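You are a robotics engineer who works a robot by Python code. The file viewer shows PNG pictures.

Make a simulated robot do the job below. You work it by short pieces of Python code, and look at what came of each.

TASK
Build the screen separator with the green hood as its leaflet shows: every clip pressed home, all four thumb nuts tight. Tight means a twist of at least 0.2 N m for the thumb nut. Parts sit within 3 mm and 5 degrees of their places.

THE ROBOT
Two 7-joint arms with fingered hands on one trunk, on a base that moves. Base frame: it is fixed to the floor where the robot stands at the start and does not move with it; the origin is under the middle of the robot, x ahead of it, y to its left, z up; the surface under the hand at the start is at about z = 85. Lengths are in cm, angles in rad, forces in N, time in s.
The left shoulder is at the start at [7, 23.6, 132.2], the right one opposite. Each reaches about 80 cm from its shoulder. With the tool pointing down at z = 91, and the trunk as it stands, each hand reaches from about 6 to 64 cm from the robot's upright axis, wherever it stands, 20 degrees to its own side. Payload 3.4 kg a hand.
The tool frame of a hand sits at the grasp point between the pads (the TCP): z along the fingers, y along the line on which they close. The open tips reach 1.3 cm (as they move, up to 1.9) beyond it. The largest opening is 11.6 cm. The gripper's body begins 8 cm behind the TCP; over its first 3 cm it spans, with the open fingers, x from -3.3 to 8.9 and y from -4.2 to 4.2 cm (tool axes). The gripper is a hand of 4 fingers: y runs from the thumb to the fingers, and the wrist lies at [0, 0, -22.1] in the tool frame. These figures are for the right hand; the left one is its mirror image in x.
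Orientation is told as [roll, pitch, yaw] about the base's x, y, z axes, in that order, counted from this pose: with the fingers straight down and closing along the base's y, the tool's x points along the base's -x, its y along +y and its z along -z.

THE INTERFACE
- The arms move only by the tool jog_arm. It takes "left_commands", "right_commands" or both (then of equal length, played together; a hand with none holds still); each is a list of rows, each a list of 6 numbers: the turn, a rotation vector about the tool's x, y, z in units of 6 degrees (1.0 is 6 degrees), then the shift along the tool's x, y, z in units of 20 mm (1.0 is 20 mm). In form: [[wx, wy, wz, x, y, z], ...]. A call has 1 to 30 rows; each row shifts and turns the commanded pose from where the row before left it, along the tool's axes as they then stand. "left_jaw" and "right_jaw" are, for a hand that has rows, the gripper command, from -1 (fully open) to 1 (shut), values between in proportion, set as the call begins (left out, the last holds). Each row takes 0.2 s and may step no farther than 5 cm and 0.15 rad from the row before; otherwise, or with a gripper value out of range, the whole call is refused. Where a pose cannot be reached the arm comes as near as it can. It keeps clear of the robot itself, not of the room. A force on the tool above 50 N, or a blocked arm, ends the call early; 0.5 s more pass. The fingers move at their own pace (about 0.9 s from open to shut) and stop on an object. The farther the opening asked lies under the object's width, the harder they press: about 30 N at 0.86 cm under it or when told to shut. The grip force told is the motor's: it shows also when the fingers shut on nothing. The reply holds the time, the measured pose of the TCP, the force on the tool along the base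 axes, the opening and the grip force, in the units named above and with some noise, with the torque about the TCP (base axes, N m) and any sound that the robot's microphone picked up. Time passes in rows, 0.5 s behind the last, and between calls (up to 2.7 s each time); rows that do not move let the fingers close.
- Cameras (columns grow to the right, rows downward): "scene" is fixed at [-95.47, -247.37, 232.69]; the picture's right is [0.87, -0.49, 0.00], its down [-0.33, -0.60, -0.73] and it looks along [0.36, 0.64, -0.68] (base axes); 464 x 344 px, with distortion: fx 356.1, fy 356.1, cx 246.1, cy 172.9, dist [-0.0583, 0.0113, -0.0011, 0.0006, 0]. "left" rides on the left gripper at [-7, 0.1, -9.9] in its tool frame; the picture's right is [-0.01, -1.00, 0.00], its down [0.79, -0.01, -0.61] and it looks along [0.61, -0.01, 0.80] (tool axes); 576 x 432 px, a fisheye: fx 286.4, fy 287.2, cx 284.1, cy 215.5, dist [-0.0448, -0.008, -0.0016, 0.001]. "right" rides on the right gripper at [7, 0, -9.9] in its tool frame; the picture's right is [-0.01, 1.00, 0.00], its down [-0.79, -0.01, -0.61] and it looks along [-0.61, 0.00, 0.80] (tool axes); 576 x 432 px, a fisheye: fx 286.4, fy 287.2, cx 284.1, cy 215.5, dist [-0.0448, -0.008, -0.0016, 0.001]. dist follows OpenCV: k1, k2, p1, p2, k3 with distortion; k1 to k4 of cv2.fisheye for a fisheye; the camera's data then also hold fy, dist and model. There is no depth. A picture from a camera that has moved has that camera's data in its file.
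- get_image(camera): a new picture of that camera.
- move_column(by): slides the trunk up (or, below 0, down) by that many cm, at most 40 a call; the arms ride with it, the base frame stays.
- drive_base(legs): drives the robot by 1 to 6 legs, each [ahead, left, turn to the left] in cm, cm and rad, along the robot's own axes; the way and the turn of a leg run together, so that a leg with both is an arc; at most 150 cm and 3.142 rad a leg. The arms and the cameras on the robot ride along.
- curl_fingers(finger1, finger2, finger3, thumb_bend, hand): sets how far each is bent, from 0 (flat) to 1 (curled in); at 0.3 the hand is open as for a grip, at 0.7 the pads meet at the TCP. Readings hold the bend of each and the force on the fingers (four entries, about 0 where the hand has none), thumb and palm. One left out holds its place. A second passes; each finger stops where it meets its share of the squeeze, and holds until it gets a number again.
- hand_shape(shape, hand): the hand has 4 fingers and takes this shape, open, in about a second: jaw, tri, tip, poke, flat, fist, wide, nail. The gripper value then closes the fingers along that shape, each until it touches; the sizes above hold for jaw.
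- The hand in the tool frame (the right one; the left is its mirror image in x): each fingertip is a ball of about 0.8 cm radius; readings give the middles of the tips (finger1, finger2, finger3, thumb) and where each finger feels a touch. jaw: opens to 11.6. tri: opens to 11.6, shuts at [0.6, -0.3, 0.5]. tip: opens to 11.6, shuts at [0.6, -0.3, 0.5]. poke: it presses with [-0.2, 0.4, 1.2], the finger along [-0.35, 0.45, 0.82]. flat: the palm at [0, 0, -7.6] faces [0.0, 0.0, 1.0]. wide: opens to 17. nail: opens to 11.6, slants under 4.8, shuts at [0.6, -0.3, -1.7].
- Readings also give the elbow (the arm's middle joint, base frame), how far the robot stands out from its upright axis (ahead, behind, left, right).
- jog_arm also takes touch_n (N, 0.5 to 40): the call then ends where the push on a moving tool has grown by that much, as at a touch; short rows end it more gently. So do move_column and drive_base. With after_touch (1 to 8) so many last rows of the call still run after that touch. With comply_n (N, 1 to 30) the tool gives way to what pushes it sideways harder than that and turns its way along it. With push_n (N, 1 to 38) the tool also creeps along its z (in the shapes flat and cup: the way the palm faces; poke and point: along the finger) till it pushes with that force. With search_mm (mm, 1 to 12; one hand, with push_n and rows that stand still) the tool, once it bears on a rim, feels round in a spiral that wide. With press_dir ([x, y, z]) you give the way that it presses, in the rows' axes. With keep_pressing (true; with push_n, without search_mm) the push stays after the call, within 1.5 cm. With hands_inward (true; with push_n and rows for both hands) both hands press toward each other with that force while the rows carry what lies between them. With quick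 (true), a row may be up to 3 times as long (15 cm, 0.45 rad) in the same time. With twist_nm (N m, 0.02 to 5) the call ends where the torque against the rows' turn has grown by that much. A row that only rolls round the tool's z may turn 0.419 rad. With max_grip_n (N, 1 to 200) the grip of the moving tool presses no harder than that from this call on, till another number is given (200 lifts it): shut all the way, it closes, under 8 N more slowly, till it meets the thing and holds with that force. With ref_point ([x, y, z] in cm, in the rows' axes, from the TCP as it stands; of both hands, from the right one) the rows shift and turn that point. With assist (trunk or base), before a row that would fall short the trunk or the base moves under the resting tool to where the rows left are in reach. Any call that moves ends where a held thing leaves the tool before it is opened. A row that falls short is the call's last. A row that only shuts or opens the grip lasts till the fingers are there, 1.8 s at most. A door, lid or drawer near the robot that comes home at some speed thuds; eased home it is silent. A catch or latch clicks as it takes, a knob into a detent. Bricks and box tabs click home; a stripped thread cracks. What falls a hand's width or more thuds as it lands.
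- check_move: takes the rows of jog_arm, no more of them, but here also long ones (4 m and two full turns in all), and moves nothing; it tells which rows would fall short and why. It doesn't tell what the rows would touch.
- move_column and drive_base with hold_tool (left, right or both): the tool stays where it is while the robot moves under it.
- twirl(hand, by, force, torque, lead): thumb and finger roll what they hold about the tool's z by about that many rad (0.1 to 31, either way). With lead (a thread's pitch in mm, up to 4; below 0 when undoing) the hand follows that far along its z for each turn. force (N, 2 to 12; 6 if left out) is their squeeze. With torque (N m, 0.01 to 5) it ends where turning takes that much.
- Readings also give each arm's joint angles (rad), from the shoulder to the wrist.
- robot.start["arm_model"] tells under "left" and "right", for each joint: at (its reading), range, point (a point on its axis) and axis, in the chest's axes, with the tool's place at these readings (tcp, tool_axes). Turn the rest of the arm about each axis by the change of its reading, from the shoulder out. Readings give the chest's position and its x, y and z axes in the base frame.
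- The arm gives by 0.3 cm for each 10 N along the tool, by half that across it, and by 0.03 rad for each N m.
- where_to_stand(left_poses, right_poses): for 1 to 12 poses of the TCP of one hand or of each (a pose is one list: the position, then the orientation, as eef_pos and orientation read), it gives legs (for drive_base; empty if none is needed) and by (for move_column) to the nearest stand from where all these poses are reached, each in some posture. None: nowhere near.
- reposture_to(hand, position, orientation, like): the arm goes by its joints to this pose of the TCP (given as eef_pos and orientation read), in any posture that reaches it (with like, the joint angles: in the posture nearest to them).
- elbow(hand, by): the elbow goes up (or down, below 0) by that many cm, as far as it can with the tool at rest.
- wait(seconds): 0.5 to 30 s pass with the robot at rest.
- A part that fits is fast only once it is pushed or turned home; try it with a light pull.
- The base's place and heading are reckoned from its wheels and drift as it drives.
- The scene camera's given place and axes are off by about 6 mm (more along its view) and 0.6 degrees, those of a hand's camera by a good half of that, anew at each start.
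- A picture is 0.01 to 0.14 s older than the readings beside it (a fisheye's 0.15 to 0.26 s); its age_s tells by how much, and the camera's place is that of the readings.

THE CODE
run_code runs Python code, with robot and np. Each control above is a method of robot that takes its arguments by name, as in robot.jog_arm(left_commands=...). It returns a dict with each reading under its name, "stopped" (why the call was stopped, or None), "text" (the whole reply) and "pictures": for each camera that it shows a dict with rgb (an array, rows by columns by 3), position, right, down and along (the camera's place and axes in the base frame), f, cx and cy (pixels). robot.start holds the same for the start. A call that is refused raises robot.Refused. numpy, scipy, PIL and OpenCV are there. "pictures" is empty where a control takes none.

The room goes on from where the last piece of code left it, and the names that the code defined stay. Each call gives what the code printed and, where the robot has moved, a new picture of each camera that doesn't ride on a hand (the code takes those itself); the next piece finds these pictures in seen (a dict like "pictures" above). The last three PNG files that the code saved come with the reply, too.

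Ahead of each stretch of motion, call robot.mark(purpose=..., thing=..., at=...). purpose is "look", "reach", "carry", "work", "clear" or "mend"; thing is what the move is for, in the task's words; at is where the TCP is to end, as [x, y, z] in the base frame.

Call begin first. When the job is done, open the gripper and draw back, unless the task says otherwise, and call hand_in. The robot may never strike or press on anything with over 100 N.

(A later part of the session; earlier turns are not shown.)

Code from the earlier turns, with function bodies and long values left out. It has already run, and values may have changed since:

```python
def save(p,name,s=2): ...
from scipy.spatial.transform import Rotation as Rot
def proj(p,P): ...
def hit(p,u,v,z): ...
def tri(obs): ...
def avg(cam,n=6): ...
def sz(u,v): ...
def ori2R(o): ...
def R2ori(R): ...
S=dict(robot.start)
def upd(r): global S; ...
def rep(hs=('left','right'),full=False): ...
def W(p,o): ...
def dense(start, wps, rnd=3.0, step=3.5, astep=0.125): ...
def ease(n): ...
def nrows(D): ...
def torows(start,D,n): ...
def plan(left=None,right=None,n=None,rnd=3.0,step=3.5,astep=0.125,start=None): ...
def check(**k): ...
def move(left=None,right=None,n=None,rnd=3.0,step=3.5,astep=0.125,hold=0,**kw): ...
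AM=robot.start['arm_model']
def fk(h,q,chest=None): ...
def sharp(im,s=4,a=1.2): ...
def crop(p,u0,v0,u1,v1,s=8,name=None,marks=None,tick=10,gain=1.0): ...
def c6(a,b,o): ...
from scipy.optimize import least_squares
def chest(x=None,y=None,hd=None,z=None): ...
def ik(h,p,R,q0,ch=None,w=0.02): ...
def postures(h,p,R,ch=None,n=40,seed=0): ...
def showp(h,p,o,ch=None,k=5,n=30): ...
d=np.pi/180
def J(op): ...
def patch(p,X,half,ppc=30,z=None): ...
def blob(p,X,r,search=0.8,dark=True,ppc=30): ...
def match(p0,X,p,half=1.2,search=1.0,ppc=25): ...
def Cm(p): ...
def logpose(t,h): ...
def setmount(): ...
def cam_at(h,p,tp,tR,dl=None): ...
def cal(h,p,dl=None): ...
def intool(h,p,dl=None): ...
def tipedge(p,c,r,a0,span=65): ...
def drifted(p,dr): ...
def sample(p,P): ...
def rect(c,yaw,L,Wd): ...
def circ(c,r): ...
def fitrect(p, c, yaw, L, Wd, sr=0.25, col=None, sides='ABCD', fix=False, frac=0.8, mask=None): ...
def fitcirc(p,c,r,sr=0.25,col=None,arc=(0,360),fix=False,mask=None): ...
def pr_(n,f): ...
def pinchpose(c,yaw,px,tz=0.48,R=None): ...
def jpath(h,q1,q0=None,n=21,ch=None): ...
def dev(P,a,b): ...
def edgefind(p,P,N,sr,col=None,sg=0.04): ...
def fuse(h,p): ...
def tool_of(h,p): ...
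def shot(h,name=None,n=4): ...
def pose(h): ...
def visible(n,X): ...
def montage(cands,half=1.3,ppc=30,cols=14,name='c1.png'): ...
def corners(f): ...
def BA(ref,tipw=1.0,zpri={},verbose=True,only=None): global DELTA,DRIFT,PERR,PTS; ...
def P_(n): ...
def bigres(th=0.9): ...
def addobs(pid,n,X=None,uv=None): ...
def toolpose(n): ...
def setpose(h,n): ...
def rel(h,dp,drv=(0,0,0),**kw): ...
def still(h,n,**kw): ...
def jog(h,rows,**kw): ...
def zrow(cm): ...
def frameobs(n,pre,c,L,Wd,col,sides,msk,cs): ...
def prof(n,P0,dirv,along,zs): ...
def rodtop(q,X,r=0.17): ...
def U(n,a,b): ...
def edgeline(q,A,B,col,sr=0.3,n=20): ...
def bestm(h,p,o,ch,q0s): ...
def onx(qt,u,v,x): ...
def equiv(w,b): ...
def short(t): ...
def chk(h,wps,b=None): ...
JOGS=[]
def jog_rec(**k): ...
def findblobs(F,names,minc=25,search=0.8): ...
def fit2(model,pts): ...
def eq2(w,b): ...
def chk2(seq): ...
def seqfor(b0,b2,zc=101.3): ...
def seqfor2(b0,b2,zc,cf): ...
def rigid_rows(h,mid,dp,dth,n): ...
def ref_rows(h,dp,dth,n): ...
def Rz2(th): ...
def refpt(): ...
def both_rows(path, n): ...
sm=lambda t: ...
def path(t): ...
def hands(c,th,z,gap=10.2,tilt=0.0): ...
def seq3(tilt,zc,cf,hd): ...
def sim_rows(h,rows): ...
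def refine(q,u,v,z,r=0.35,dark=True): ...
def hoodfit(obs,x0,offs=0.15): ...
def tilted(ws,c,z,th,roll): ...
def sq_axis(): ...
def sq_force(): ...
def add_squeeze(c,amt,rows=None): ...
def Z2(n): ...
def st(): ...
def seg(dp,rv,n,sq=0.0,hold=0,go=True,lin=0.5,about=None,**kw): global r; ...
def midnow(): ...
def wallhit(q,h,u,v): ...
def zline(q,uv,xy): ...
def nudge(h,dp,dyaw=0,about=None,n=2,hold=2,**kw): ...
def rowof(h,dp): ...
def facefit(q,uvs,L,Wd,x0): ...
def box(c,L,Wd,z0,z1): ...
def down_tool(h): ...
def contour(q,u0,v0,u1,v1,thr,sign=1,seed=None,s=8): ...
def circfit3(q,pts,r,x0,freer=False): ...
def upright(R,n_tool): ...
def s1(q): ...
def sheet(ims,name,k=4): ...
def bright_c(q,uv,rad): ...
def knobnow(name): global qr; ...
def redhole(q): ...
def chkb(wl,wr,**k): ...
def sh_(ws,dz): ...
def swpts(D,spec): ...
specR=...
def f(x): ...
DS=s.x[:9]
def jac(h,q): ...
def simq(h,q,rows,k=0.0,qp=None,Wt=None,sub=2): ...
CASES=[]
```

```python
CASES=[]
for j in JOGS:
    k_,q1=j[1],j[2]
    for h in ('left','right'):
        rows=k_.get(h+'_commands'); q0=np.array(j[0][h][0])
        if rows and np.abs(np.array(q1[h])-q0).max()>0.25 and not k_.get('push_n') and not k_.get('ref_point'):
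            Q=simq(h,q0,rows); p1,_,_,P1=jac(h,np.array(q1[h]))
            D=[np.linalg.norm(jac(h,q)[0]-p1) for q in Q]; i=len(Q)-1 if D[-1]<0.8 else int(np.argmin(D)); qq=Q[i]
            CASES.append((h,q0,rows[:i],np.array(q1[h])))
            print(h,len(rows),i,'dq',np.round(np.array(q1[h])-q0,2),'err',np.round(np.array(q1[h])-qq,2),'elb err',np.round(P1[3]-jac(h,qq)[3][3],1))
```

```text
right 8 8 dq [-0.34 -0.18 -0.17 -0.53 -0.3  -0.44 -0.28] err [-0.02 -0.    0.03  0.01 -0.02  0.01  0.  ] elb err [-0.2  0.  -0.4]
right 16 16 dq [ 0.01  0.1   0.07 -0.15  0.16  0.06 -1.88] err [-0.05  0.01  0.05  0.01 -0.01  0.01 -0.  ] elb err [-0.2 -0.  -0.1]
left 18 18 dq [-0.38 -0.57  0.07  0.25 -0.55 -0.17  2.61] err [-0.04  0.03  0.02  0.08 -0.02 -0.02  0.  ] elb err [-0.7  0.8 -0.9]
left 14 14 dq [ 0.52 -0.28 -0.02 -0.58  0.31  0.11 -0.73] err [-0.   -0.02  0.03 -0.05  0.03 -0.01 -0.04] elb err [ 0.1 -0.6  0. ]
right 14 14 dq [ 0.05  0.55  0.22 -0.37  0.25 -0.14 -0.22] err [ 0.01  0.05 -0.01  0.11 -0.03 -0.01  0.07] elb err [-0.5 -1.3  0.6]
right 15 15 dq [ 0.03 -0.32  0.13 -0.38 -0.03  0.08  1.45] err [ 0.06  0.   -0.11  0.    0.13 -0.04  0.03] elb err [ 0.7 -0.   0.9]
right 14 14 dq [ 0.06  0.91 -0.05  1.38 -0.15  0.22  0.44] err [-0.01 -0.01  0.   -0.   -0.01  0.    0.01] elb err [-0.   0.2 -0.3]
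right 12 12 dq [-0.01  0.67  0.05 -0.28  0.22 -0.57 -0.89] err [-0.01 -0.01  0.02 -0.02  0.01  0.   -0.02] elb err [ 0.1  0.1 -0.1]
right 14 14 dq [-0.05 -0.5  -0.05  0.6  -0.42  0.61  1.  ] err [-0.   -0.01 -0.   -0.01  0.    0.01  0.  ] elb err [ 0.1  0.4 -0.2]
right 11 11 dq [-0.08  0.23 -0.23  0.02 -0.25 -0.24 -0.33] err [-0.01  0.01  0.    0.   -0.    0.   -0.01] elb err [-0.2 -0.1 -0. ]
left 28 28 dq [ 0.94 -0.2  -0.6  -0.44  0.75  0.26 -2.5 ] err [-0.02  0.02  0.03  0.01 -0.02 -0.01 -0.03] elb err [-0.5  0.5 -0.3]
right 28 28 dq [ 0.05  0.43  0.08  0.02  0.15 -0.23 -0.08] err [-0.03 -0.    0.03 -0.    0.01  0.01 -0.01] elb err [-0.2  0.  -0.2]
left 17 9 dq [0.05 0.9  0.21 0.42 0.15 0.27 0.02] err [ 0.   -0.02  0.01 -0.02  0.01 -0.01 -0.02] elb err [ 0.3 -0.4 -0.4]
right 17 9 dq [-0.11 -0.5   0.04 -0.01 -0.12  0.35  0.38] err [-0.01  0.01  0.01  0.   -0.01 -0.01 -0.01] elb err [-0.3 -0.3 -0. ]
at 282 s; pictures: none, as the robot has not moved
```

```python
def toW(P,ch=None):
    cp,C=ch if ch else (np.array(S['chest position']),np.array(S['chest axes']).T); return cp+np.asarray(P)@C.T
def swivel(h,q,by,ch=None):
    q=np.array(q,float); p,R,_,pts=jac(h,q); z0=pts[3][2]
    for it in range(400):
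        pp,RR,Jm,pts=jac(h,q)
        if (pts[3][2]-z0-by)*np.sign(by)>=0: break
        n=np.linalg.svd(Jm)[2][-1]; dz=jac(h,q+0.01*n)[3][3][2]-pts[3][2]
        if abs(dz)<2e-3: break
        q=q+0.01*n*np.sign(dz*by); pp,RR,Jm,_=jac(h,q); q=q+np.linalg.pinv(Jm)@np.r_[(p-pp)/100,Rot.from_matrix(R@RR.T).as_rotvec()]
    return q
def elbpath(h,wps,q0=None,start=None,ch=None,show=True,**k):
    q0=np.array(S[h+'_joint angles'] if q0 is None else q0)
    st_=start or (pose(h) if ch is None else None)
    if st_ is None: pp,RR,_=fk(h,q0,ch); st_=(pp,RR)
    rows=plan(**{h:wps},start={h:st_},**k)[h+'_commands']; Q=simq(h,q0,rows,sub=1)
    E=toW([jac(h,q)[3][3] for q in Q],ch); rg=np.array(AM[h]['range']); mg=np.minimum(Q-rg[:,0],rg[:,1]-Q).min(0)
    if show: print('  elbow max y %.1f'%E[:,1].max(),'end',E[-1].round(1),'q',Q[-1].round(2),'margin %.2f j%d'%(mg.min(),mg.argmin()+1))
    return Q[-1],E
S3=np.array([34.03,34.98]);S4=np.array([27.06,36.81]);RA,RB,RC,RD=[np.array(v) for v in ((32.43,-4.9),(23.61,-4.92),(32.43,10.53),(23.6,10.5))]
def PL(c,z,yaw): return pinchpose([c[0],c[1],z],yaw*d,1.9,0.45)
def PR(c,z,yaw): return pinchpose([c[0],c[1],z],yaw*d,-1.9,0.45)
for by in (-6,-9,-12):
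    q=swivel('left',S['left_joint angles'],by); print(by,toW(jac('left',q)[3][3]).round(1),q.round(2)); st_=pose('left')
    for wps in ([W([31.5,24,96],[0,0,-135*d]),PL(S3,90,-135),PL(S3,85.9,-135)],[PL(S3,92,-135),PL((25,18),97.5,-135),PL(RD,97.2,-135),PL(RD,92.8,-135)],[PL(RD,97,-135),PL((25,22),96,-140),PL(S4,90,-145),PL(S4,85.9,-145)],[PL(S4,92,-145),PL((26,18),98,-150),PL(RB,97.5,-180),PL(RB,92.8,-180)]):
        q,E=elbpath('left',wps,q,st_); st_=wps[-1]
```

```text
-6 [ 10.5  36.6 124.4] [ 0.02  0.9  -0.85  2.28  0.57 -1.53 -0.11]
  elbow max y 41.3 end [  9.3  39.3 127.7] q [-0.07  1.05 -0.66  1.58  0.9  -0.95 -0.45] margin 0.24 j4
  elbow max y 42.1 end [  5.8  34.1 122.3] q [-0.2   0.79 -0.93  2.21  0.26 -1.44  0.24] margin 0.13 j4
  elbow max y 43.3 end [  7.3  41.8 132.5] q [-0.27  1.25 -0.71  1.7   0.92 -0.72 -0.51] margin 0.15 j4
  elbow max y 43.7 end [ 11.   23.7 116.6] q [ 0.04  0.36 -1.27  1.96  0.15 -1.63 -0.33] margin 0.12 j4
-9 [  6.3  33.2 121.5] [-0.21  0.72 -0.6   2.28  0.44 -1.64 -0.3 ]
  elbow max y 37.7 end [  6.1  35.9 124. ] q [-0.26  0.83 -0.29  1.58  0.75 -1.11 -0.62] margin 0.24 j4
  elbow max y 38.5 end [  0.7  30.3 121. ] q [-0.44  0.61 -0.67  2.21  0.14 -1.48  0.01] margin 0.13 j4
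  elbow max y 41.4 end [  3.2  39.5 129.4] q [-0.53  1.05 -0.29  1.7   0.84 -0.88 -0.69] margin 0.15 j4
  elbow max y 42.4 end [  8.   22.4 116.3] q [-0.08  0.32 -1.16  1.96  0.05 -1.64 -0.45] margin 0.12 j4
-12 [  1.1  25.6 118.5] [-0.41  0.39 -0.36  2.28  0.2  -1.74 -0.62]
  elbow max y 29.7 end [  4.1  29.  119.2] q [-0.31  0.48  0.06  1.58  0.5  -1.3  -0.9 ] margin 0.24 j4
  elbow max y 30.1 end [ -5.4  21.6 120.5] q [-0.67  0.26 -0.41  2.21 -0.06 -1.5  -0.36] margin 0.13 j4
  elbow max y 32.4 end [ -1.5  31.7 123. ] q [-0.59  0.61  0.12  1.7   0.63 -1.15 -1.04] margin 0.15 j4
  elbow max y 32.8 end [  2.6  19.  116.6] q [-0.31  0.19 -0.96  1.96 -0.14 -1.63 -0.68] margin 0.12 j4
at 282 s; pictures: none, as the robot has not moved
```

```python
robot.mark(purpose='mend',thing='left elbow, off the wall',at=S['left_eef_pos'])
r=upd(robot.elbow(hand='left',by=-11.2)); rep(['left'])
robot.mark(purpose='carry',thing='red switch',at=[24.0,-10.55,93.3])
wr=[pinchpose([24.0,-8.7,95.6],90.3*d,-1.9,0.45),pinchpose([24.0,-8.7,93.75],90.3*d,-1.9,0.45)]
wl=[W([31.5,24,96],[0,0,-135*d])]
elbpath('left',wl); print(chkb(wl,wr))
```

```text
t 283.9 stopped: None base [4.13, -7.31, 0.06] chest z 143.05 out [30.9, 26.3, 52.0, 46.3]
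left [28.88, 12.25, 98.7] [0.003, -0.006, -2.664] F [0.1, 0.4, -0.7] M [-0.02, 0.0, 0.0] open 2.92 grip 0.1 
   q [0.665, 1.049, -1.532, 2.276, 0.73, -1.318, 0.178] elb [18.52, 39.39, 130.31] ff [0.0, 0.0, 0.0, 0.0, 0.0, 0.0]
  > right_touch: [-, [-1.84, 1.28, 0.35], [-1.87, -1.1, 0.51], -]
  > the left forearm leant on something, up to 5 N
  > stops so far: 4, the hardest at 53 N
  elbow max y 42.5 end [ 14.   42.5 135.3] q [ 0.64  1.31 -1.48  2.1   0.89 -1.03  0.13] margin 0.24 j4
(5, 'every row is in reach')
at 284 s; pictures: scene
```

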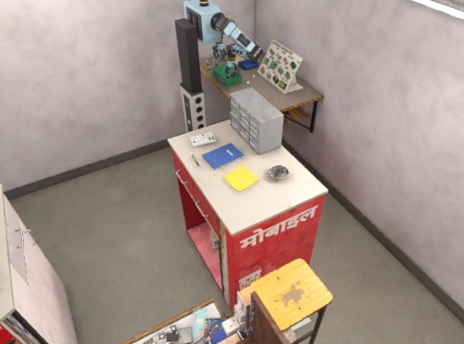

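```python
print(r['text'][:2500])
for by in (-1,-2,-3,-4): 
    q=swivel('left',S['left_joint angles'],by); print(by,toW(jac('left',q)[3][3]).round(1),q.round(2))
```

```text
time: 283.9
left_eef_pos: [28.88, 12.25, 98.7]
left_orientation: [0.003, -0.006, -2.664]
left_force: [0.1, 0.4, -0.7]
left_moment: [-0.02, 0.0, 0.0]
left_opening: 2.92
left_gripper_force: 0.1
left_shape: tip
left_bend: [0.6, 0.6, 0.6, 0.6]
left_finger forces: [0.0, 0.0, 0.0, 0.0, 0.0, 0.0]
left_fingertips: [[-1.82, 2.27, 0.42], [1.85, 2.23, 0.4], [1.95, -2.27, 0.51], [-1.91, -2.19, 0.49]]
left_joint angles: [0.665, 1.049, -1.532, 2.276, 0.73, -1.318, 0.178]
left_elbow: [18.52, 39.39, 130.31]
right_eef_pos: [25.35, -16.23, 96.2]
right_orientation: [0.0, -0.003, 1.572]
right_force: [0.5, 0.2, -0.8]
right_moment: [0.03, -0.03, -0.02]
right_opening: 3.86
right_gripper_force: 9.2
right_shape: fingers
right_bend: [0.57, 0.63, 0.64, 0.58]
right_finger forces: [0.0, 9.2, 9.1, 0.1, 0.0, 0.0]
right_fingertips: [[1.87, 2.71, 0.45], [-1.92, 1.85, 0.45], [-1.97, -1.73, 0.42], [1.73, -2.64, 0.49]]
right_touch: [-, [-1.84, 1.28, 0.35], [-1.87, -1.1, 0.51], -]
right_joint angles: [0.738, 0.726, -1.798, 2.208, -2.553, 1.389, 1.714]
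right_elbow: [28.1, -45.99, 126.03]
the left forearm leant on something, up to 5 N
trunk travel left (down, up): [-93.7, 0.3]
robot x, y, heading: [4.13, -7.31, 0.06]
stands out: [30.9, 26.3, 52.0, 46.3]
chest position: [4.17, -7.45, 143.05]
chest axes: [[0.9983, 0.0585, -0.0014], [-0.0585, 0.9983, -0.0001], [0.0014, 0.0001, 1.0]]
stops so far: 4, the hardest at 53 N
-1 [ 16.9  39.2 129.4] [ 0.54  1.04 -1.4   2.28  0.71 -1.36  0.13]
-2 [ 15.7  38.9 128.5] [ 0.43  1.03 -1.29  2.28  0.68 -1.39  0.09]
-3 [ 14.5  38.6 127.4] [ 0.32  1.01 -1.17  2.28  0.66 -1.43  0.05]
-4 [ 13.2  38.1 126.4] [ 0.21  0.98 -1.06  2.28  0.63 -1.46 -0.  ]
at 284 s; pictures: none, as the robot has not moved
```

```python
q0=np.array(S['left_joint angles']); qs_=swivel('left',q0,-11.2); print(qs_.round(2))
for tg in (W([31,20,99],[0,0,-140*d]),W([32,26,97],[0,0,-135*d]),PL(S3,93,-135)):
    q1,E=elbpath('left',[tg],qs_)
    P,E=jpath('left',q1,q0,n=11); print(P.round(1).tolist()); print(E[:,1].round(1))
    print([round(np.degrees(np.arccos(-fk('left',q0+(q1-q0)*t)[1][2,2])),1) for t in (0.25,0.5,0.75)])
```

```text
[-0.35  0.51 -0.43  2.28  0.29 -1.72 -0.5 ]
  elbow max y 30.4 end [  2.   30.4 120.5] q [-0.41  0.56 -0.15  2.23  0.44 -1.68 -0.48] margin 0.24 j4
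[[28.4, 12.2, 98.8], [29.7, 10.4, 99.4], [30.9, 8.9, 100.0], [32.0, 8.1, 100.6], [33.0, 7.8, 101.1], [33.8, 8.2, 101.4], [34.3, 9.3, 101.5], [34.3, 11.1, 101.2], [33.8, 13.5, 100.7], [32.7, 16.5, 99.9], [30.6, 19.9, 99.1]]
[39.3 38.5 37.7 36.8 35.9 35.  34.1 33.2 32.2 31.3 30.4]
[np.float64(6.1), np.float64(9.2), np.float64(7.5)]
  elbow max y 31.7 end [  1.7  31.7 121.5] q [-0.43  0.61 -0.01  2.1   0.54 -1.58 -0.55] margin 0.24 j4
[[28.4, 12.2, 98.8], [30.2, 10.7, 99.3], [31.9, 9.7, 99.8], [33.5, 9.2, 100.2], [34.8, 9.5, 100.5], [35.8, 10.5, 100.6], [36.5, 12.3, 100.3], [36.5, 14.8, 99.8], [35.8, 18.0, 99.0], [34.2, 21.8, 98.1], [31.6, 25.9, 97.1]]
[39.3 38.6 37.8 37.1 36.3 35.5 34.8 34.  33.2 32.5 31.7]
[np.float64(6.4), np.float64(9.4), np.float64(7.5)]
  elbow max y 33.5 end [  2.6  33.5 122.6] q [-0.41  0.68  0.07  1.84  0.66 -1.42 -0.73] margin 0.24 j4
[[28.4, 12.2, 98.8], [30.9, 11.4, 98.9], [33.2, 11.1, 99.0], [35.2, 11.5, 99.0], [36.9, 12.6, 98.8], [38.1, 14.5, 98.4], [38.8, 17.1, 97.8], [38.6, 20.5, 96.9], [37.6, 24.4, 95.8], [35.5, 28.8, 94.6], [32.3, 33.6, 93.6]]
[39.3 38.7 38.1 37.5 36.9 36.3 35.7 35.2 34.6 34.1 33.5]
[np.float64(5.9), np.float64(8.3), np.float64(6.4)]
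at 284 s; pictures: none, as the robot has not moved
```

```python
tg=PL(S3,91,-135); q1,E=elbpath('left',[tg],qs_)
robot.mark(purpose='reach',thing='spacer',at=[float(x) for x in PL(S3,85.9,-135)[0]])
r=upd(robot.reposture_to(hand='left',position=[float(x) for x in tg[0]],orientation=[0,0,float(-135*d)],like=[float(x) for x in q1])); rep(['left'])
if not r['stopped']:
    robot.mark(purpose='carry',thing='red switch',at=[24.0,-10.55,93.3])
    r=move(right=wr,rnd=1.2,step=2.0,hold=3); rep(['right'])
qr=shot('right','r58'); ql=shot('left','l74'); save(qr,'r.png',2); save(ql,'l.png',2); crop(qr,240,170,320,260,10,'c1.png',gain=1.8); print(pose('right')[0])
```

```text
elbow max y 33.2 end [  3.   33.2 122.2] q [-0.39  0.67  0.03  1.77  0.64 -1.36 -0.74] margin 0.24 j4
t 286.4 stopped: None base [4.13, -7.31, 0.06] chest z 143.03 out [37.1, 26.3, 48.0, 46.2]
left [32.61, 33.7, 91.36] [0.004, -0.004, -2.356] F [-0.5, -0.4, -1.0] M [-0.02, -0.01, 0.03] open 2.92 grip 0.0 
   q [-0.387, 0.698, 0.014, 1.77, 0.667, -1.344, -0.726] elb [3.44, 33.55, 122.45] ff [0.0, 0.0, 0.0, 0.0, 0.0, 0.0]
  > right_touch: [-, [-1.89, 1.27, 0.4], [-1.9, -1.07, 0.44], -]
  > stops so far: 4, the hardest at 53 N
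t 289.1 stopped: None base [4.13, -7.31, 0.06] chest z 143.03 out [37.0, 26.3, 48.1, 40.3]
right [24.01, -10.64, 94.31] [0.003, 0.003, 1.58] F [0.7, 0.2, -0.4] M [0.0, 0.03, -0.01] open 3.86 grip 9.2 
   q [0.677, 0.497, -1.789, 2.042, -2.573, 1.438, 1.763] elb [28.4, -40.18, 123.09] ff [0.0, 9.3, 9.2, 0.0, 0.0, 0.1]
  > right_touch: [-, [-1.92, 1.28, 0.45], [-1.96, -1.1, 0.43], -]
  > right joints allow a turn about the tool's z of: [1.571, -5.411]
  > stops so far: 4, the hardest at 53 N
[ 23.96451579 -10.67602939  94.32735849]
at 289 s; pictures: scene, r.png, l.png, c1.png
```

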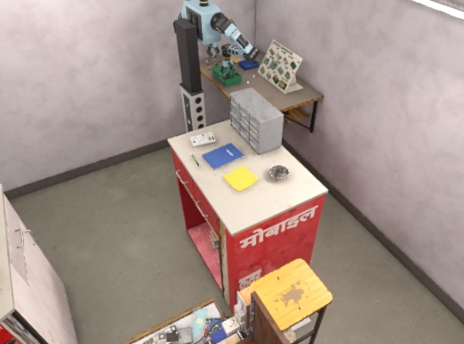

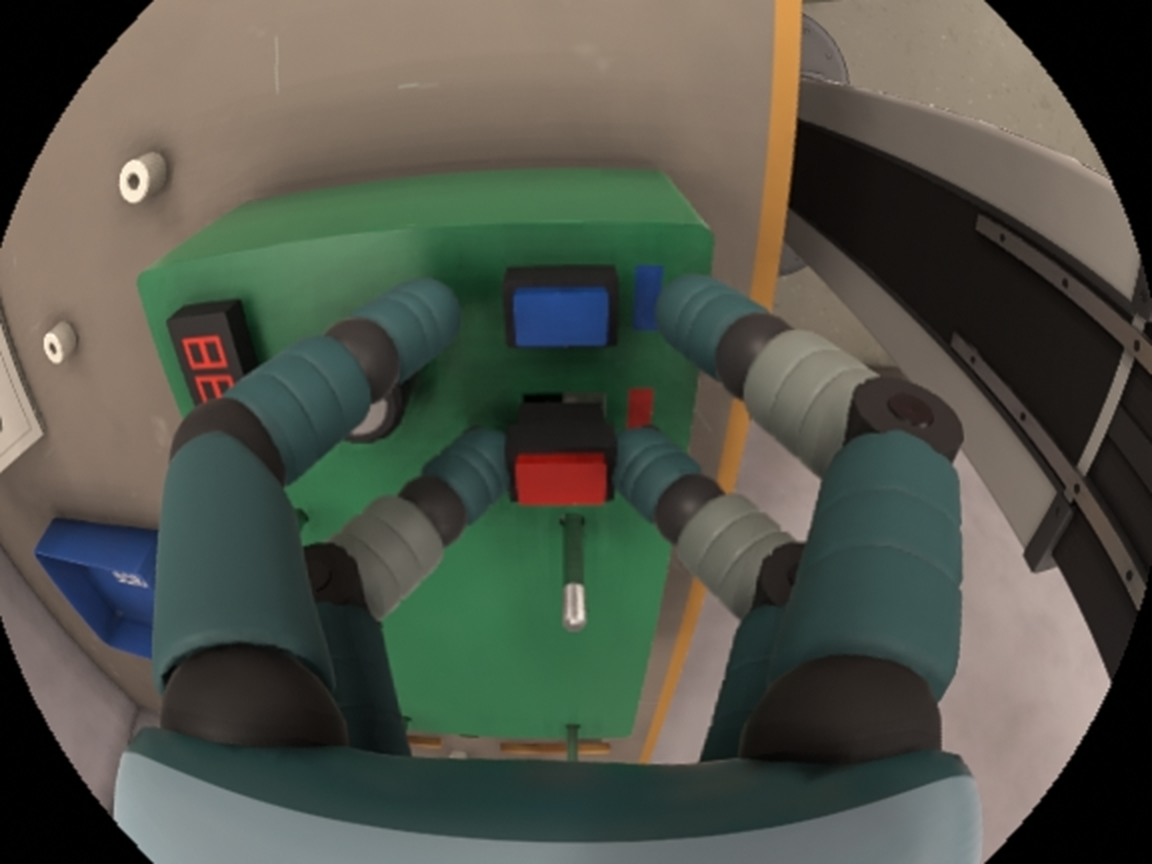

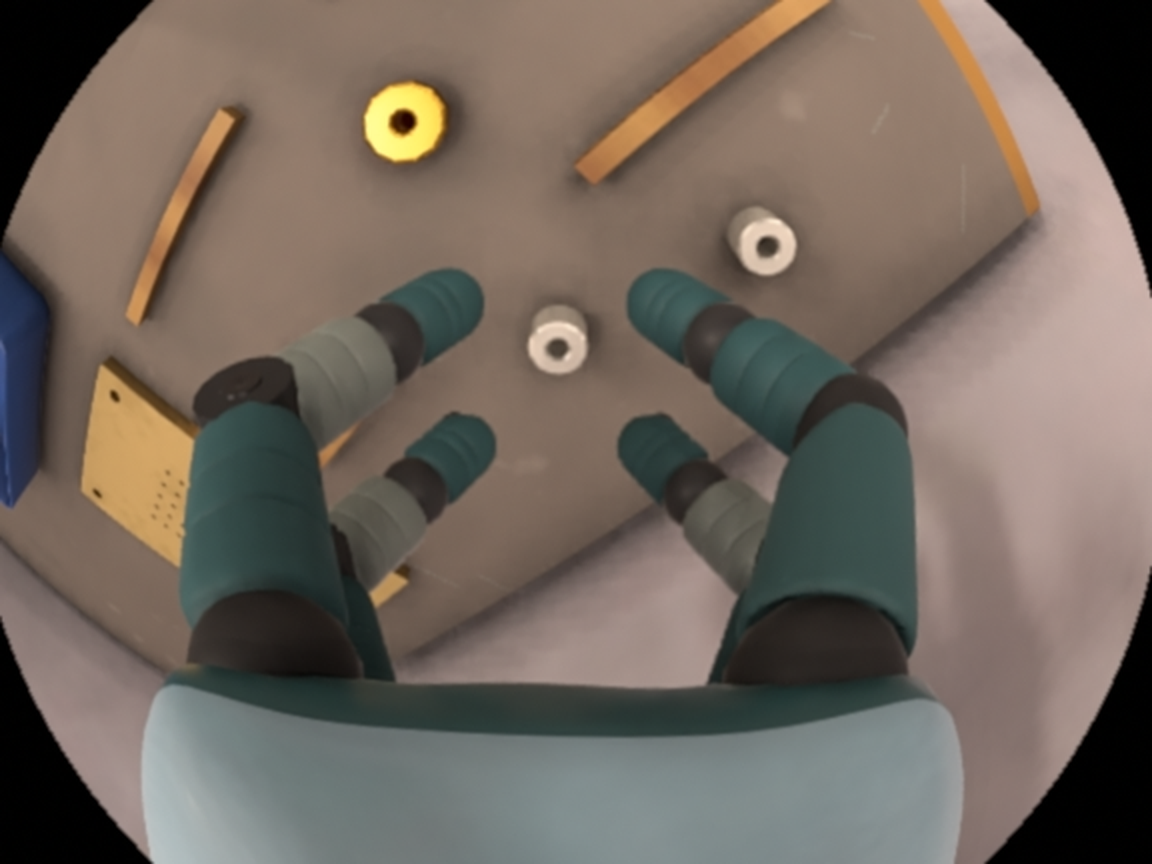

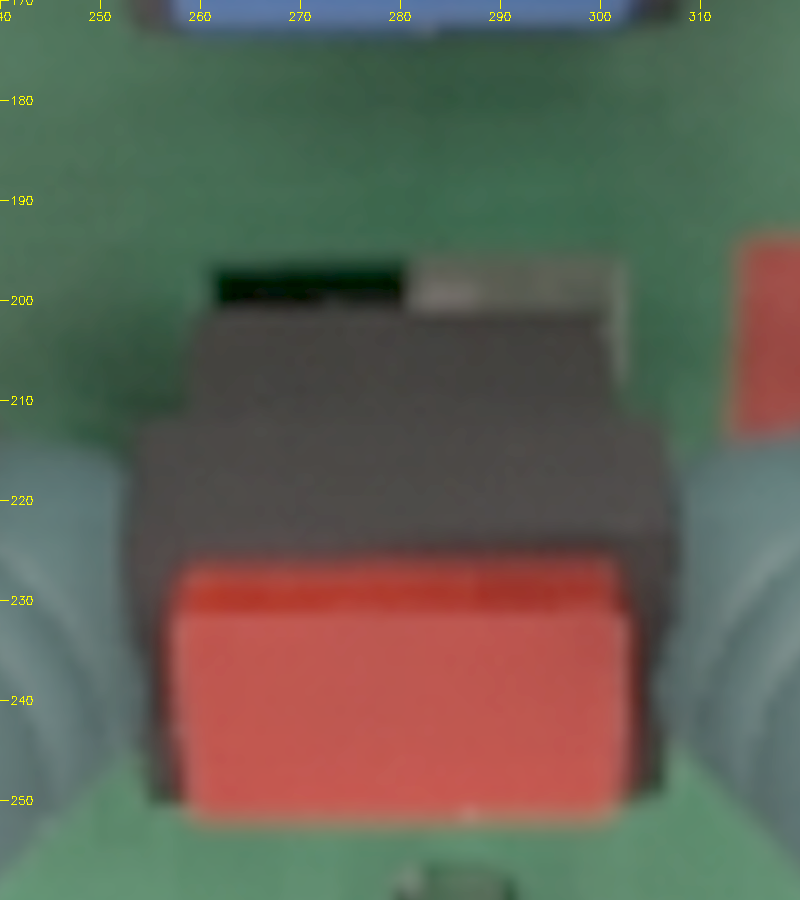

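```python
uv58=[(259.7,201.2),(300.7,201.0),(253.7,212.3),(306.6,211.8),(255,250.3),(306.2,249.7),(257.2,231.3),(303,231),(258.7,252.3),(302,252)]
def swfit(q,spec,uv,x0):
    s=least_squares(lambda x:(proj(q,x[:3]+swpts(DS,spec)@Rot.from_euler('xyz',x[3:]).as_matrix().T)-uv).ravel(),x0); return s.x,np.abs(s.fun).mean()
x,e=swfit(qr,specR,uv58,[24,-8.7,92.7,0,0,0]); print(x[:3].round(2),(x[3:]/d).round(1),round(e,2))
a,b=[hit(qr,*uv,91.98) for uv in ((261.2,196.3),(302.7,195.8))]; print(a.round(2),b.round(2),'centre',((a+b)/2+[0,0.66,0]).round(2),np.degrees(np.arctan2(a[1]-b[1],a[0]-b[0])))
print('hood',hit(qr,139/2,277/2,91.98).round(2),hit(qr,713/2,240/2,91.98).round(2),edgeline(qr,np.array([20.65,-3,91.98]),np.array([20.6,8,91.98]),np.array([1,-1,1.])))
pt,Rt=pose('right'); rin=Rt.T@(x[:3]-pt); print(rin.round(2))
```

```text
[23.9  -8.98 92.61] [ 0.3 -0.4  0.2] 0.15
[24.84 -9.44 91.98] [22.8  -9.46 91.98] centre [23.82 -8.79 91.98] 0.653683851161685
hood [ 35.45 -13.57  91.98] [ 20.56 -13.45  91.98] (array([20.51481742, -3.00061447, 91.98      ]), array([20.44993824,  7.9993179 , 91.98      ]), np.float64(90.33793480718775))
[-1.7   0.05  1.71]
at 289 s; pictures: none, as the robot has not moved
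```

```python
r=jog('right',[rowof('right',[-0.08,0.14,-0.25]),rowof('right',[0,0,-0.22])]+[[0]*6]*3)
qr=shot('right','r59'); crop(qr,250,188,312,222,16,'c1.png',gain=1.8); print(pose('right')[0],r.get('right_mean force'))
```

```text
[ 23.84611792 -10.54997436  93.79661004] [0.14, 0.07, 0.24]
at 290 s; pictures: scene, c1.png
```

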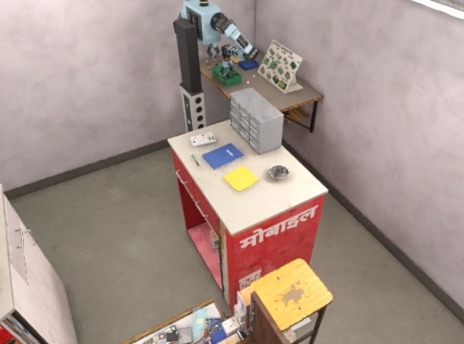

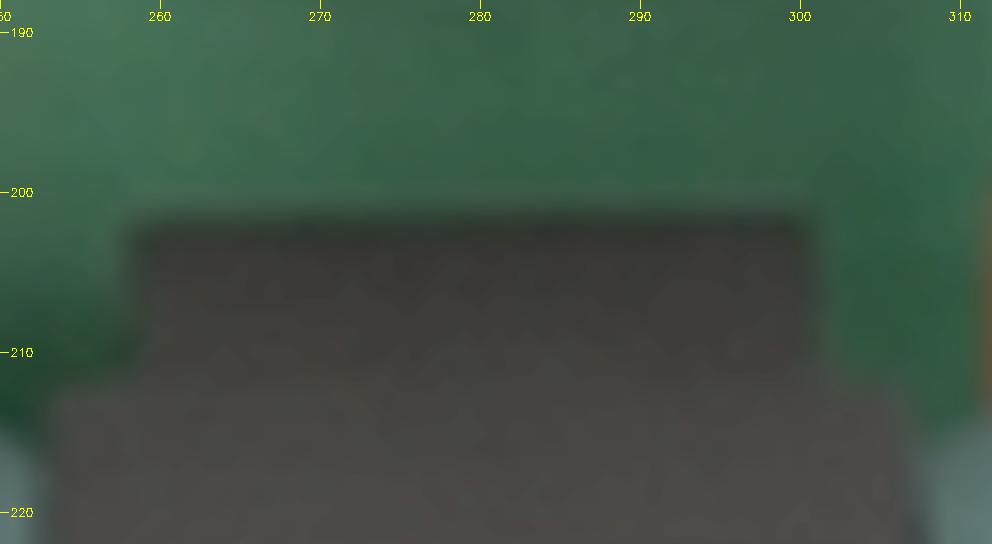

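```python
robot.mark(purpose='work',thing='red switch',at=[23.9,-10.45,93.3])
r=jog('right',[rowof('right',[0.02,0.1,0])]+[[0]*6]*8,push_n=5); rep(['right']); print(r.get('right_mean force'))
qr=shot('right','r60'); crop(qr,245,188,315,260,12,'c1.png',gain=1.8); print(pose('right')[0])
```

```text
t 292.1 stopped: None base [4.13, -7.31, 0.06] chest z 143.07 out [37.0, 26.3, 48.1, 40.0]
right [23.94, -10.48, 93.45] [0.003, 0.001, 1.581] F [-0.2, -1.0, 4.3] M [0.01, -0.07, -0.02] open 3.85 grip 9.9 
   q [0.667, 0.483, -1.792, 2.011, -2.583, 1.421, 1.758] elb [28.3, -39.83, 122.4] ff [0.0, 9.9, 9.4, 0.0, 1.4, 0.0]
  > right_touch: [-, [-1.91, 1.22, 0.32], [-1.92, -1.05, 0.39], [2.29, -2.94, 1.35]]
  > right joints allow a turn about the tool's z of: [1.571, -5.411]
  > stops so far: 4, the hardest at 53 N
[0.08, -0.74, 2.63]
[ 23.91653453 -10.52787634  93.50301798]
at 292 s; pictures: scene, c1.png
```

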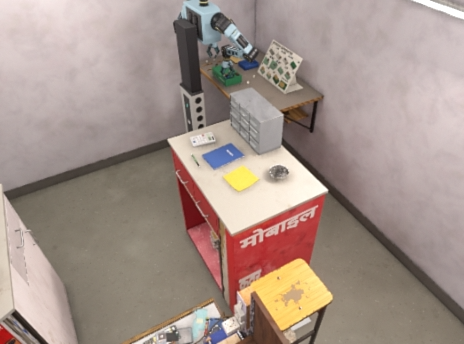

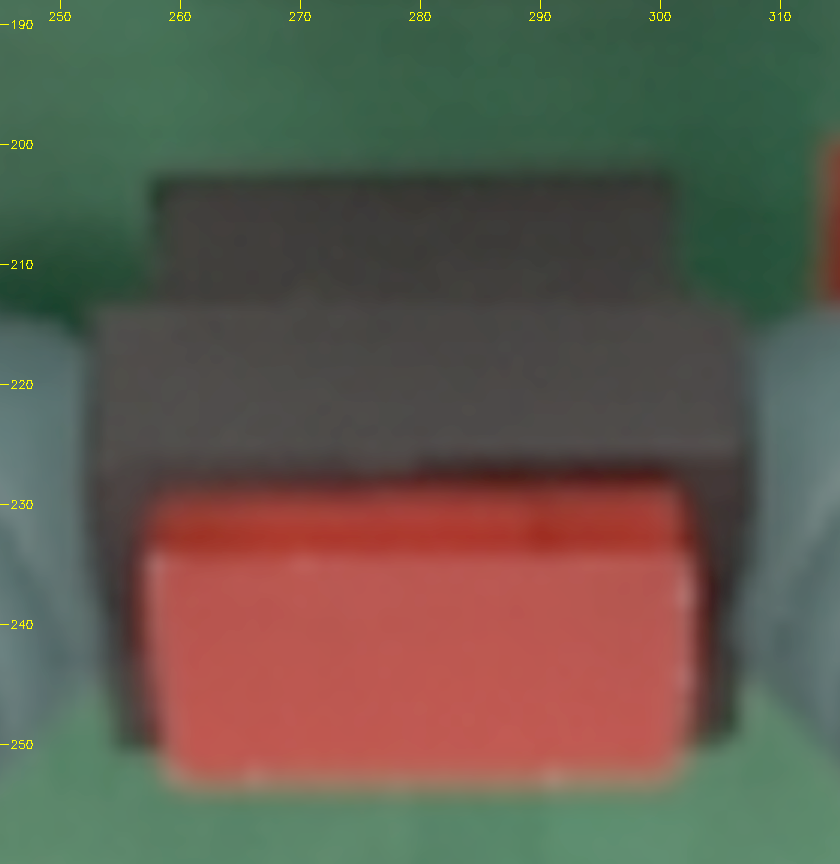

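```python
spec60=specR[2:4]+[('z2',1,-1),('z2',-1,-1)]+specR[4:]
uv60=[(252.7,213.5),(306,213.2),(252.2,226.5),(307.8,225.8),(254.7,250.3),(306.2,249.7),(256.8,234.2),(303,233.8),(258.3,253.7),(302.2,253.2)]
x,e=swfit(qr,spec60,uv60,[24,-8.7,92,0,0,0]); print(x[:3].round(2),(x[3:]/d).round(1),round(e,2))
Rm=Rot.from_euler('xyz',x[3:]).as_matrix(); print('near bottom',(x[:3]+Rm@[0,-0.605,0]).round(2),'far bottom',(x[:3]+Rm@[0,0.605,0]).round(2))
print('hole near',hit(qr,257.5,202.5,91.98).round(2),hit(qr,301.3,202.0,91.98).round(2))
q58=P_('r58'); x58,e=swfit(q58,spec60,[(253.7,212.3),(306.6,211.8),(252.5,224.3),(307.8,223.7),(255,250.3),(306.2,249.7),(257.2,231.3),(303,231),(258.7,252.3),(302,252)],[24,-8.7,92,0,0,0]); print(x58[:3].round(2),(x58[3:]/d).round(1))
```

```text
[23.87 -8.97 91.86] [-5.2 -0.8  0.2] 0.29
near bottom [23.87 -9.57 91.91] far bottom [23.87 -8.37 91.81]
hole near [24.9  -9.49 91.98] [22.87 -9.51 91.98]
[23.9  -8.97 92.58] [-0.6 -0.4  0.2]
at 292 s; pictures: none, as the robot has not moved
```

```python
r=jog('right',[rowof('right',[0,0,0.3]),rowof('right',[0,0.07,0.05])]+[[0]*6]*3)
qr=shot('right','r61'); crop(qr,245,188,315,260,12,'c1.png',gain=1.8); print(pose('right')[0],r.get('right_mean force'),r.get('right_touch'))
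```

```text
[ 23.92828349 -10.40216402  93.77506496] [0.21, -0.98, 0.05] [None, [-1.88, 1.18, 0.42], [-1.95, -1.14, 0.39], None]
at 293 s; pictures: scene, c1.png
```

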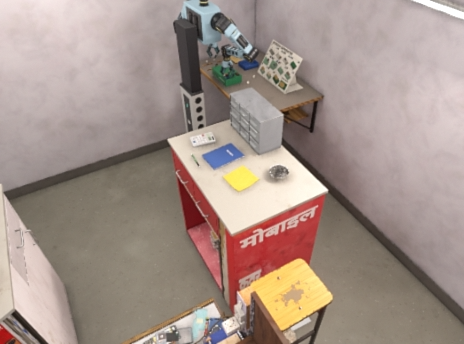

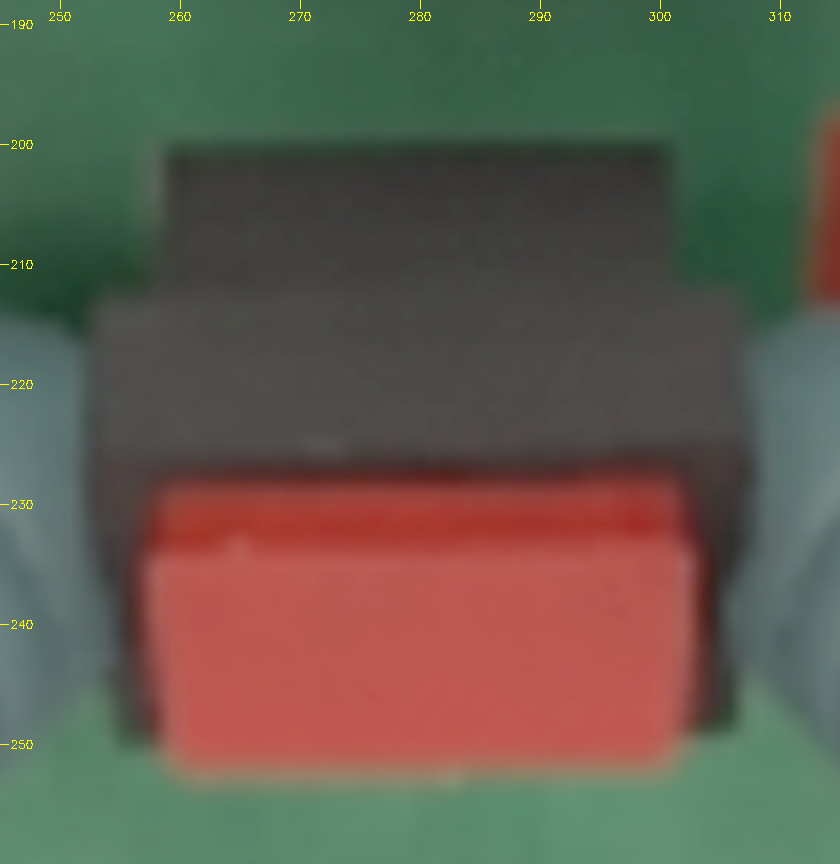

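```python
r=jog('right',[rowof('right',[0,-0.08,-0.15]),rowof('right',[0,-0.07,-0.2])]+[[0]*6]*3); print(r.get('right_mean force'),r.get('right_touch'))
qr=shot('right','r62'); crop(qr,245,188,315,260,12,'c1.png',gain=1.8); print(pose('right')[0])
```

```text
[-1.03, -0.21, 2.4] [None, [-1.87, 1.29, 0.38], [-1.84, -1.14, 0.38], [2.28, -2.92, 1.4]]
[ 23.95927708 -10.3504311   93.62984221]
at 294 s; pictures: scene, c1.png
```

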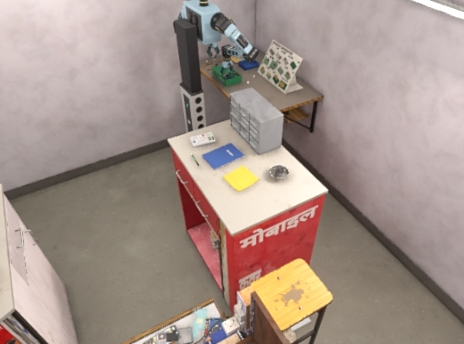

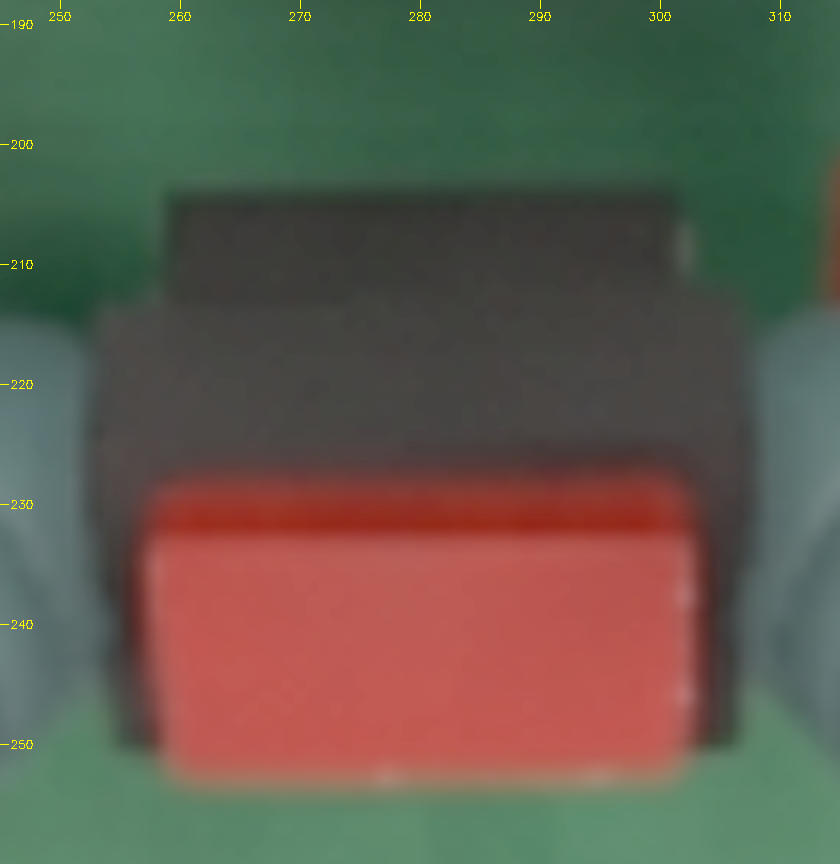

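```python
pt,Rt=pose('right'); Rtl=Rot.from_euler('x',-7*d).as_matrix()@ori2R([0,0,90.3*d])
tg=pinchpose([23.95,-8.8,94.85],0,-1.9,0.45,R=Rtl); print(tg[0])
c=plan(right=[(pt+[0,0,0.9],Rt),tg],rnd=0.4,n=3); rows=[rowof('right',[0,0,0.05])]+c['right_commands']
r=jog('right',rows+[[0]*6],right_jaw=1-3.5/8.5); rep(['right'])
qr=shot('right','r63'); crop(qr,235,170,325,260,10,'c1.png',gain=1.8); print(pose('right')[0])
```

```text
[ 23.95994833 -10.63097063  95.52819435]
t 296.0 stopped: None base [4.13, -7.31, 0.06] chest z 143.04 out [37.0, 26.3, 48.1, 37.8]
right [24.04, -10.96, 95.43] [-0.003, 0.122, 1.57] F [-0.2, 0.6, -0.3] M [0.01, -0.01, -0.02] open 3.5 grip 0.0 
   q [0.686, 0.408, -1.773, 2.011, -2.522, 1.604, 1.794] elb [29.03, -37.88, 122.4] ff [0.0, 0.0, 0.0, 0.1, 0.1, 0.0]
  > right joints allow a turn about the tool's z of: [1.571, -5.411]
  > stops so far: 4, the hardest at 53 N
[ 24.00089825 -10.86406808  95.41894548]
at 296 s; pictures: scene, c1.png
```

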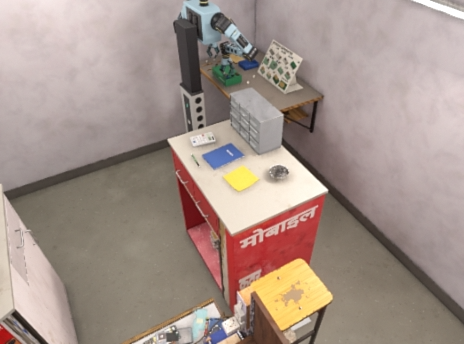

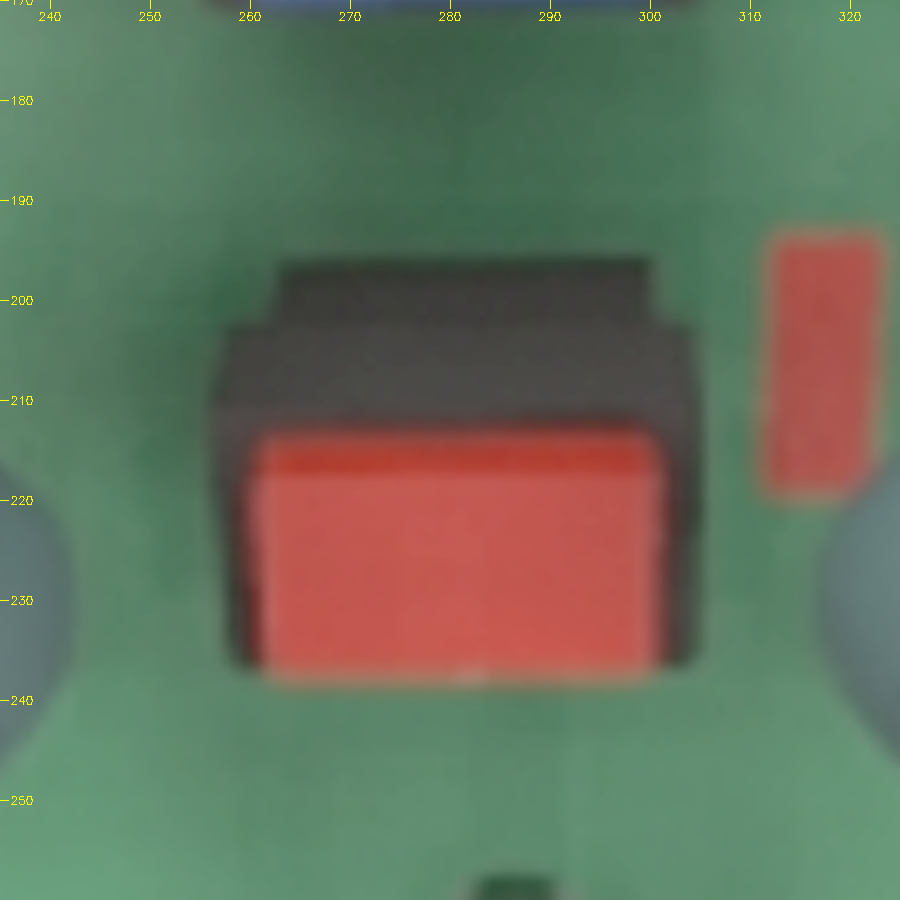

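```python
uv63=[(257.5,202.3),(304,202.3),(256,210.8),(305.3,210.5),(258,237),(304.3,236.6),(260.3,217.6),(301.2,217.3),(261.3,238.3),(300.6,238)]
x,e=swfit(qr,spec60,uv63,[24,-8.7,92,0,0,0]); Rm=Rot.from_euler('xyz',x[3:]).as_matrix(); T=x[:3]+Rm@[0,0,DS[8]]
pt,Rt=pose('right'); N_=pt+Rt@[-1.9,-0.15,1.42]; print(x[:3].round(2),(x[3:]/d).round(1),round(e,2),'top',T.round(2),'nail',N_.round(2),'hole near',hit(qr,281,195.7,91.98).round(2))
```

```text
[23.95 -8.94 91.94] [-2.9 -0.5 -0.2] 0.14 top [23.93 -8.82 94.11] nail [24.15 -9.15 93.78] hole near [23.94 -9.47 91.98]
at 296 s; pictures: none, as the robot has not moved
```

```python
r=jog('right',[rowof('right',[-0.15,0.3,0.25])]+[[0]*6]*2,right_jaw=1.0)
r=jog('right',[[0]*6]*10,push_n=20,press_dir=down_tool('right')); rep(['right']); print(r.get('right_mean force'),r.get('heard'),S['right_fingertips'])
qr=shot('right','r64'); print(pose('right')[0]); save(qr,'r.png',2)
```

```text
t 299.4 stopped: None base [4.13, -7.31, 0.06] chest z 143.09 out [36.9, 26.3, 48.0, 37.5]
right [23.63, -10.45, 94.47] [0.0, 0.112, 1.576] F [-2.4, -1.6, 17.5] M [0.34, 0.03, 0.04] open 0.0 grip 30.1 
   q [0.672, 0.398, -1.782, 1.983, -2.538, 1.574, 1.789] elb [28.54, -37.42, 122.14] ff [0.1, 0.1, 0.1, 0.0, 0.0, 0.0]
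  > right joints allow a turn about the tool's z of: [1.571, -5.411]
  > heard: snap
  > stops so far: 4, the hardest at 53 N
[-2.43, -1.63, 11.8] snap [[1.9, 0.61, 0.46], [-1.88, 0.51, 0.44], [-1.91, -0.44, 0.13], [1.85, -0.25, 0.26]]
[ 23.61544798 -10.50186336  94.51756953]
at 299 s; pictures: scene, r.png
```

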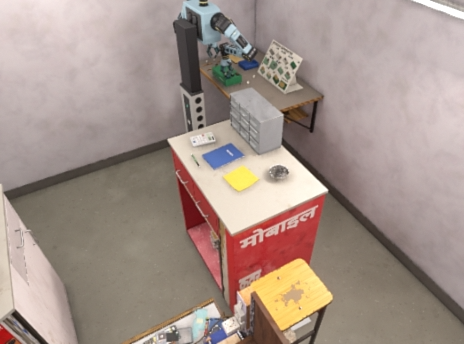

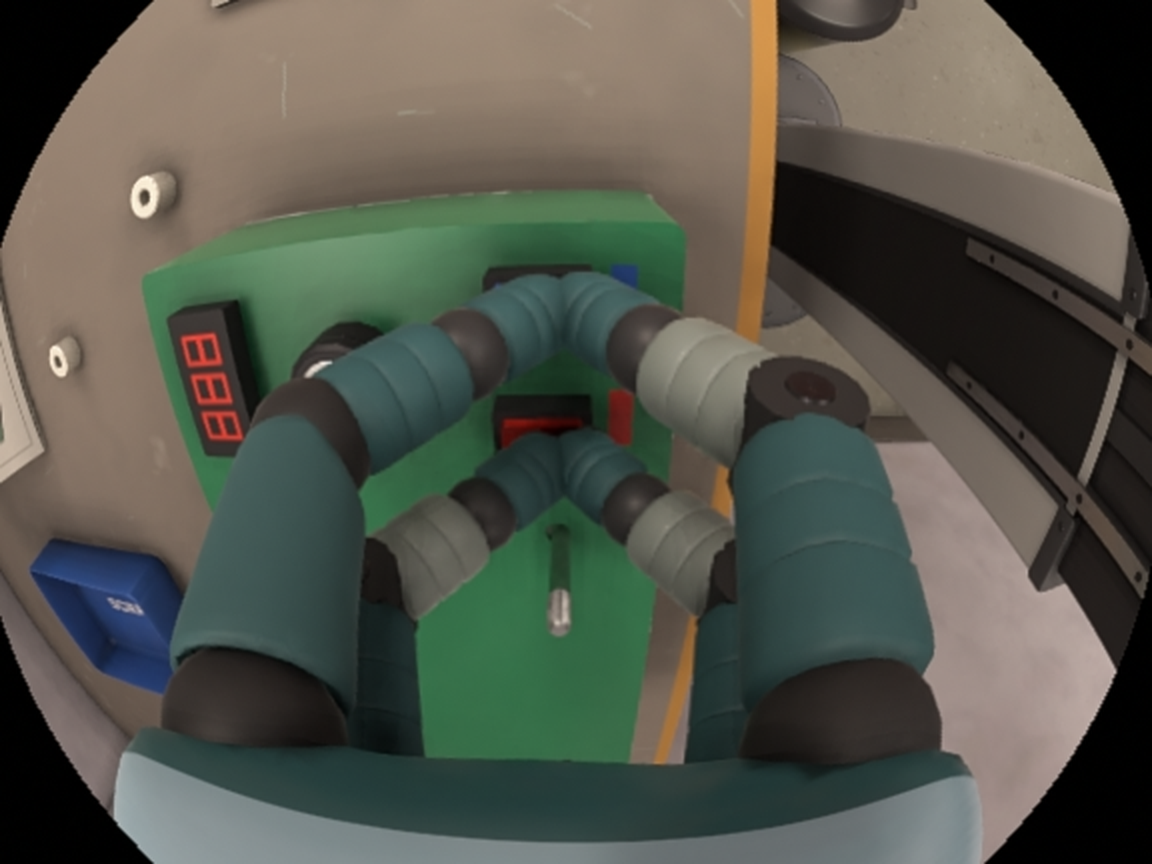

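```python
ql=shot('left','l75')
crop(ql,255,140,305,195,16,'c1.png',gain=1.0); crop(ql,355,95,410,145,16,'c2.png',gain=1.0); crop(ql,175,32,232,88,14,'c3.png',gain=1.0)
print('wall foot',[hit(ql,u/2,v/2,85.05).round(1).tolist() for u,v in ((1037,213),(900,328),(600,540),(420,658))])
print(pose('left')[0])
```

```text
wall foot [[16.2, 43.2, 85.0], [24.5, 43.3, 85.0], [39.6, 43.4, 85.0], [54.6, 44.2, 85.0]]
[32.46529682 33.87547324 91.4084949 ]
at 299 s; pictures: c1.png, c2.png, c3.png
```

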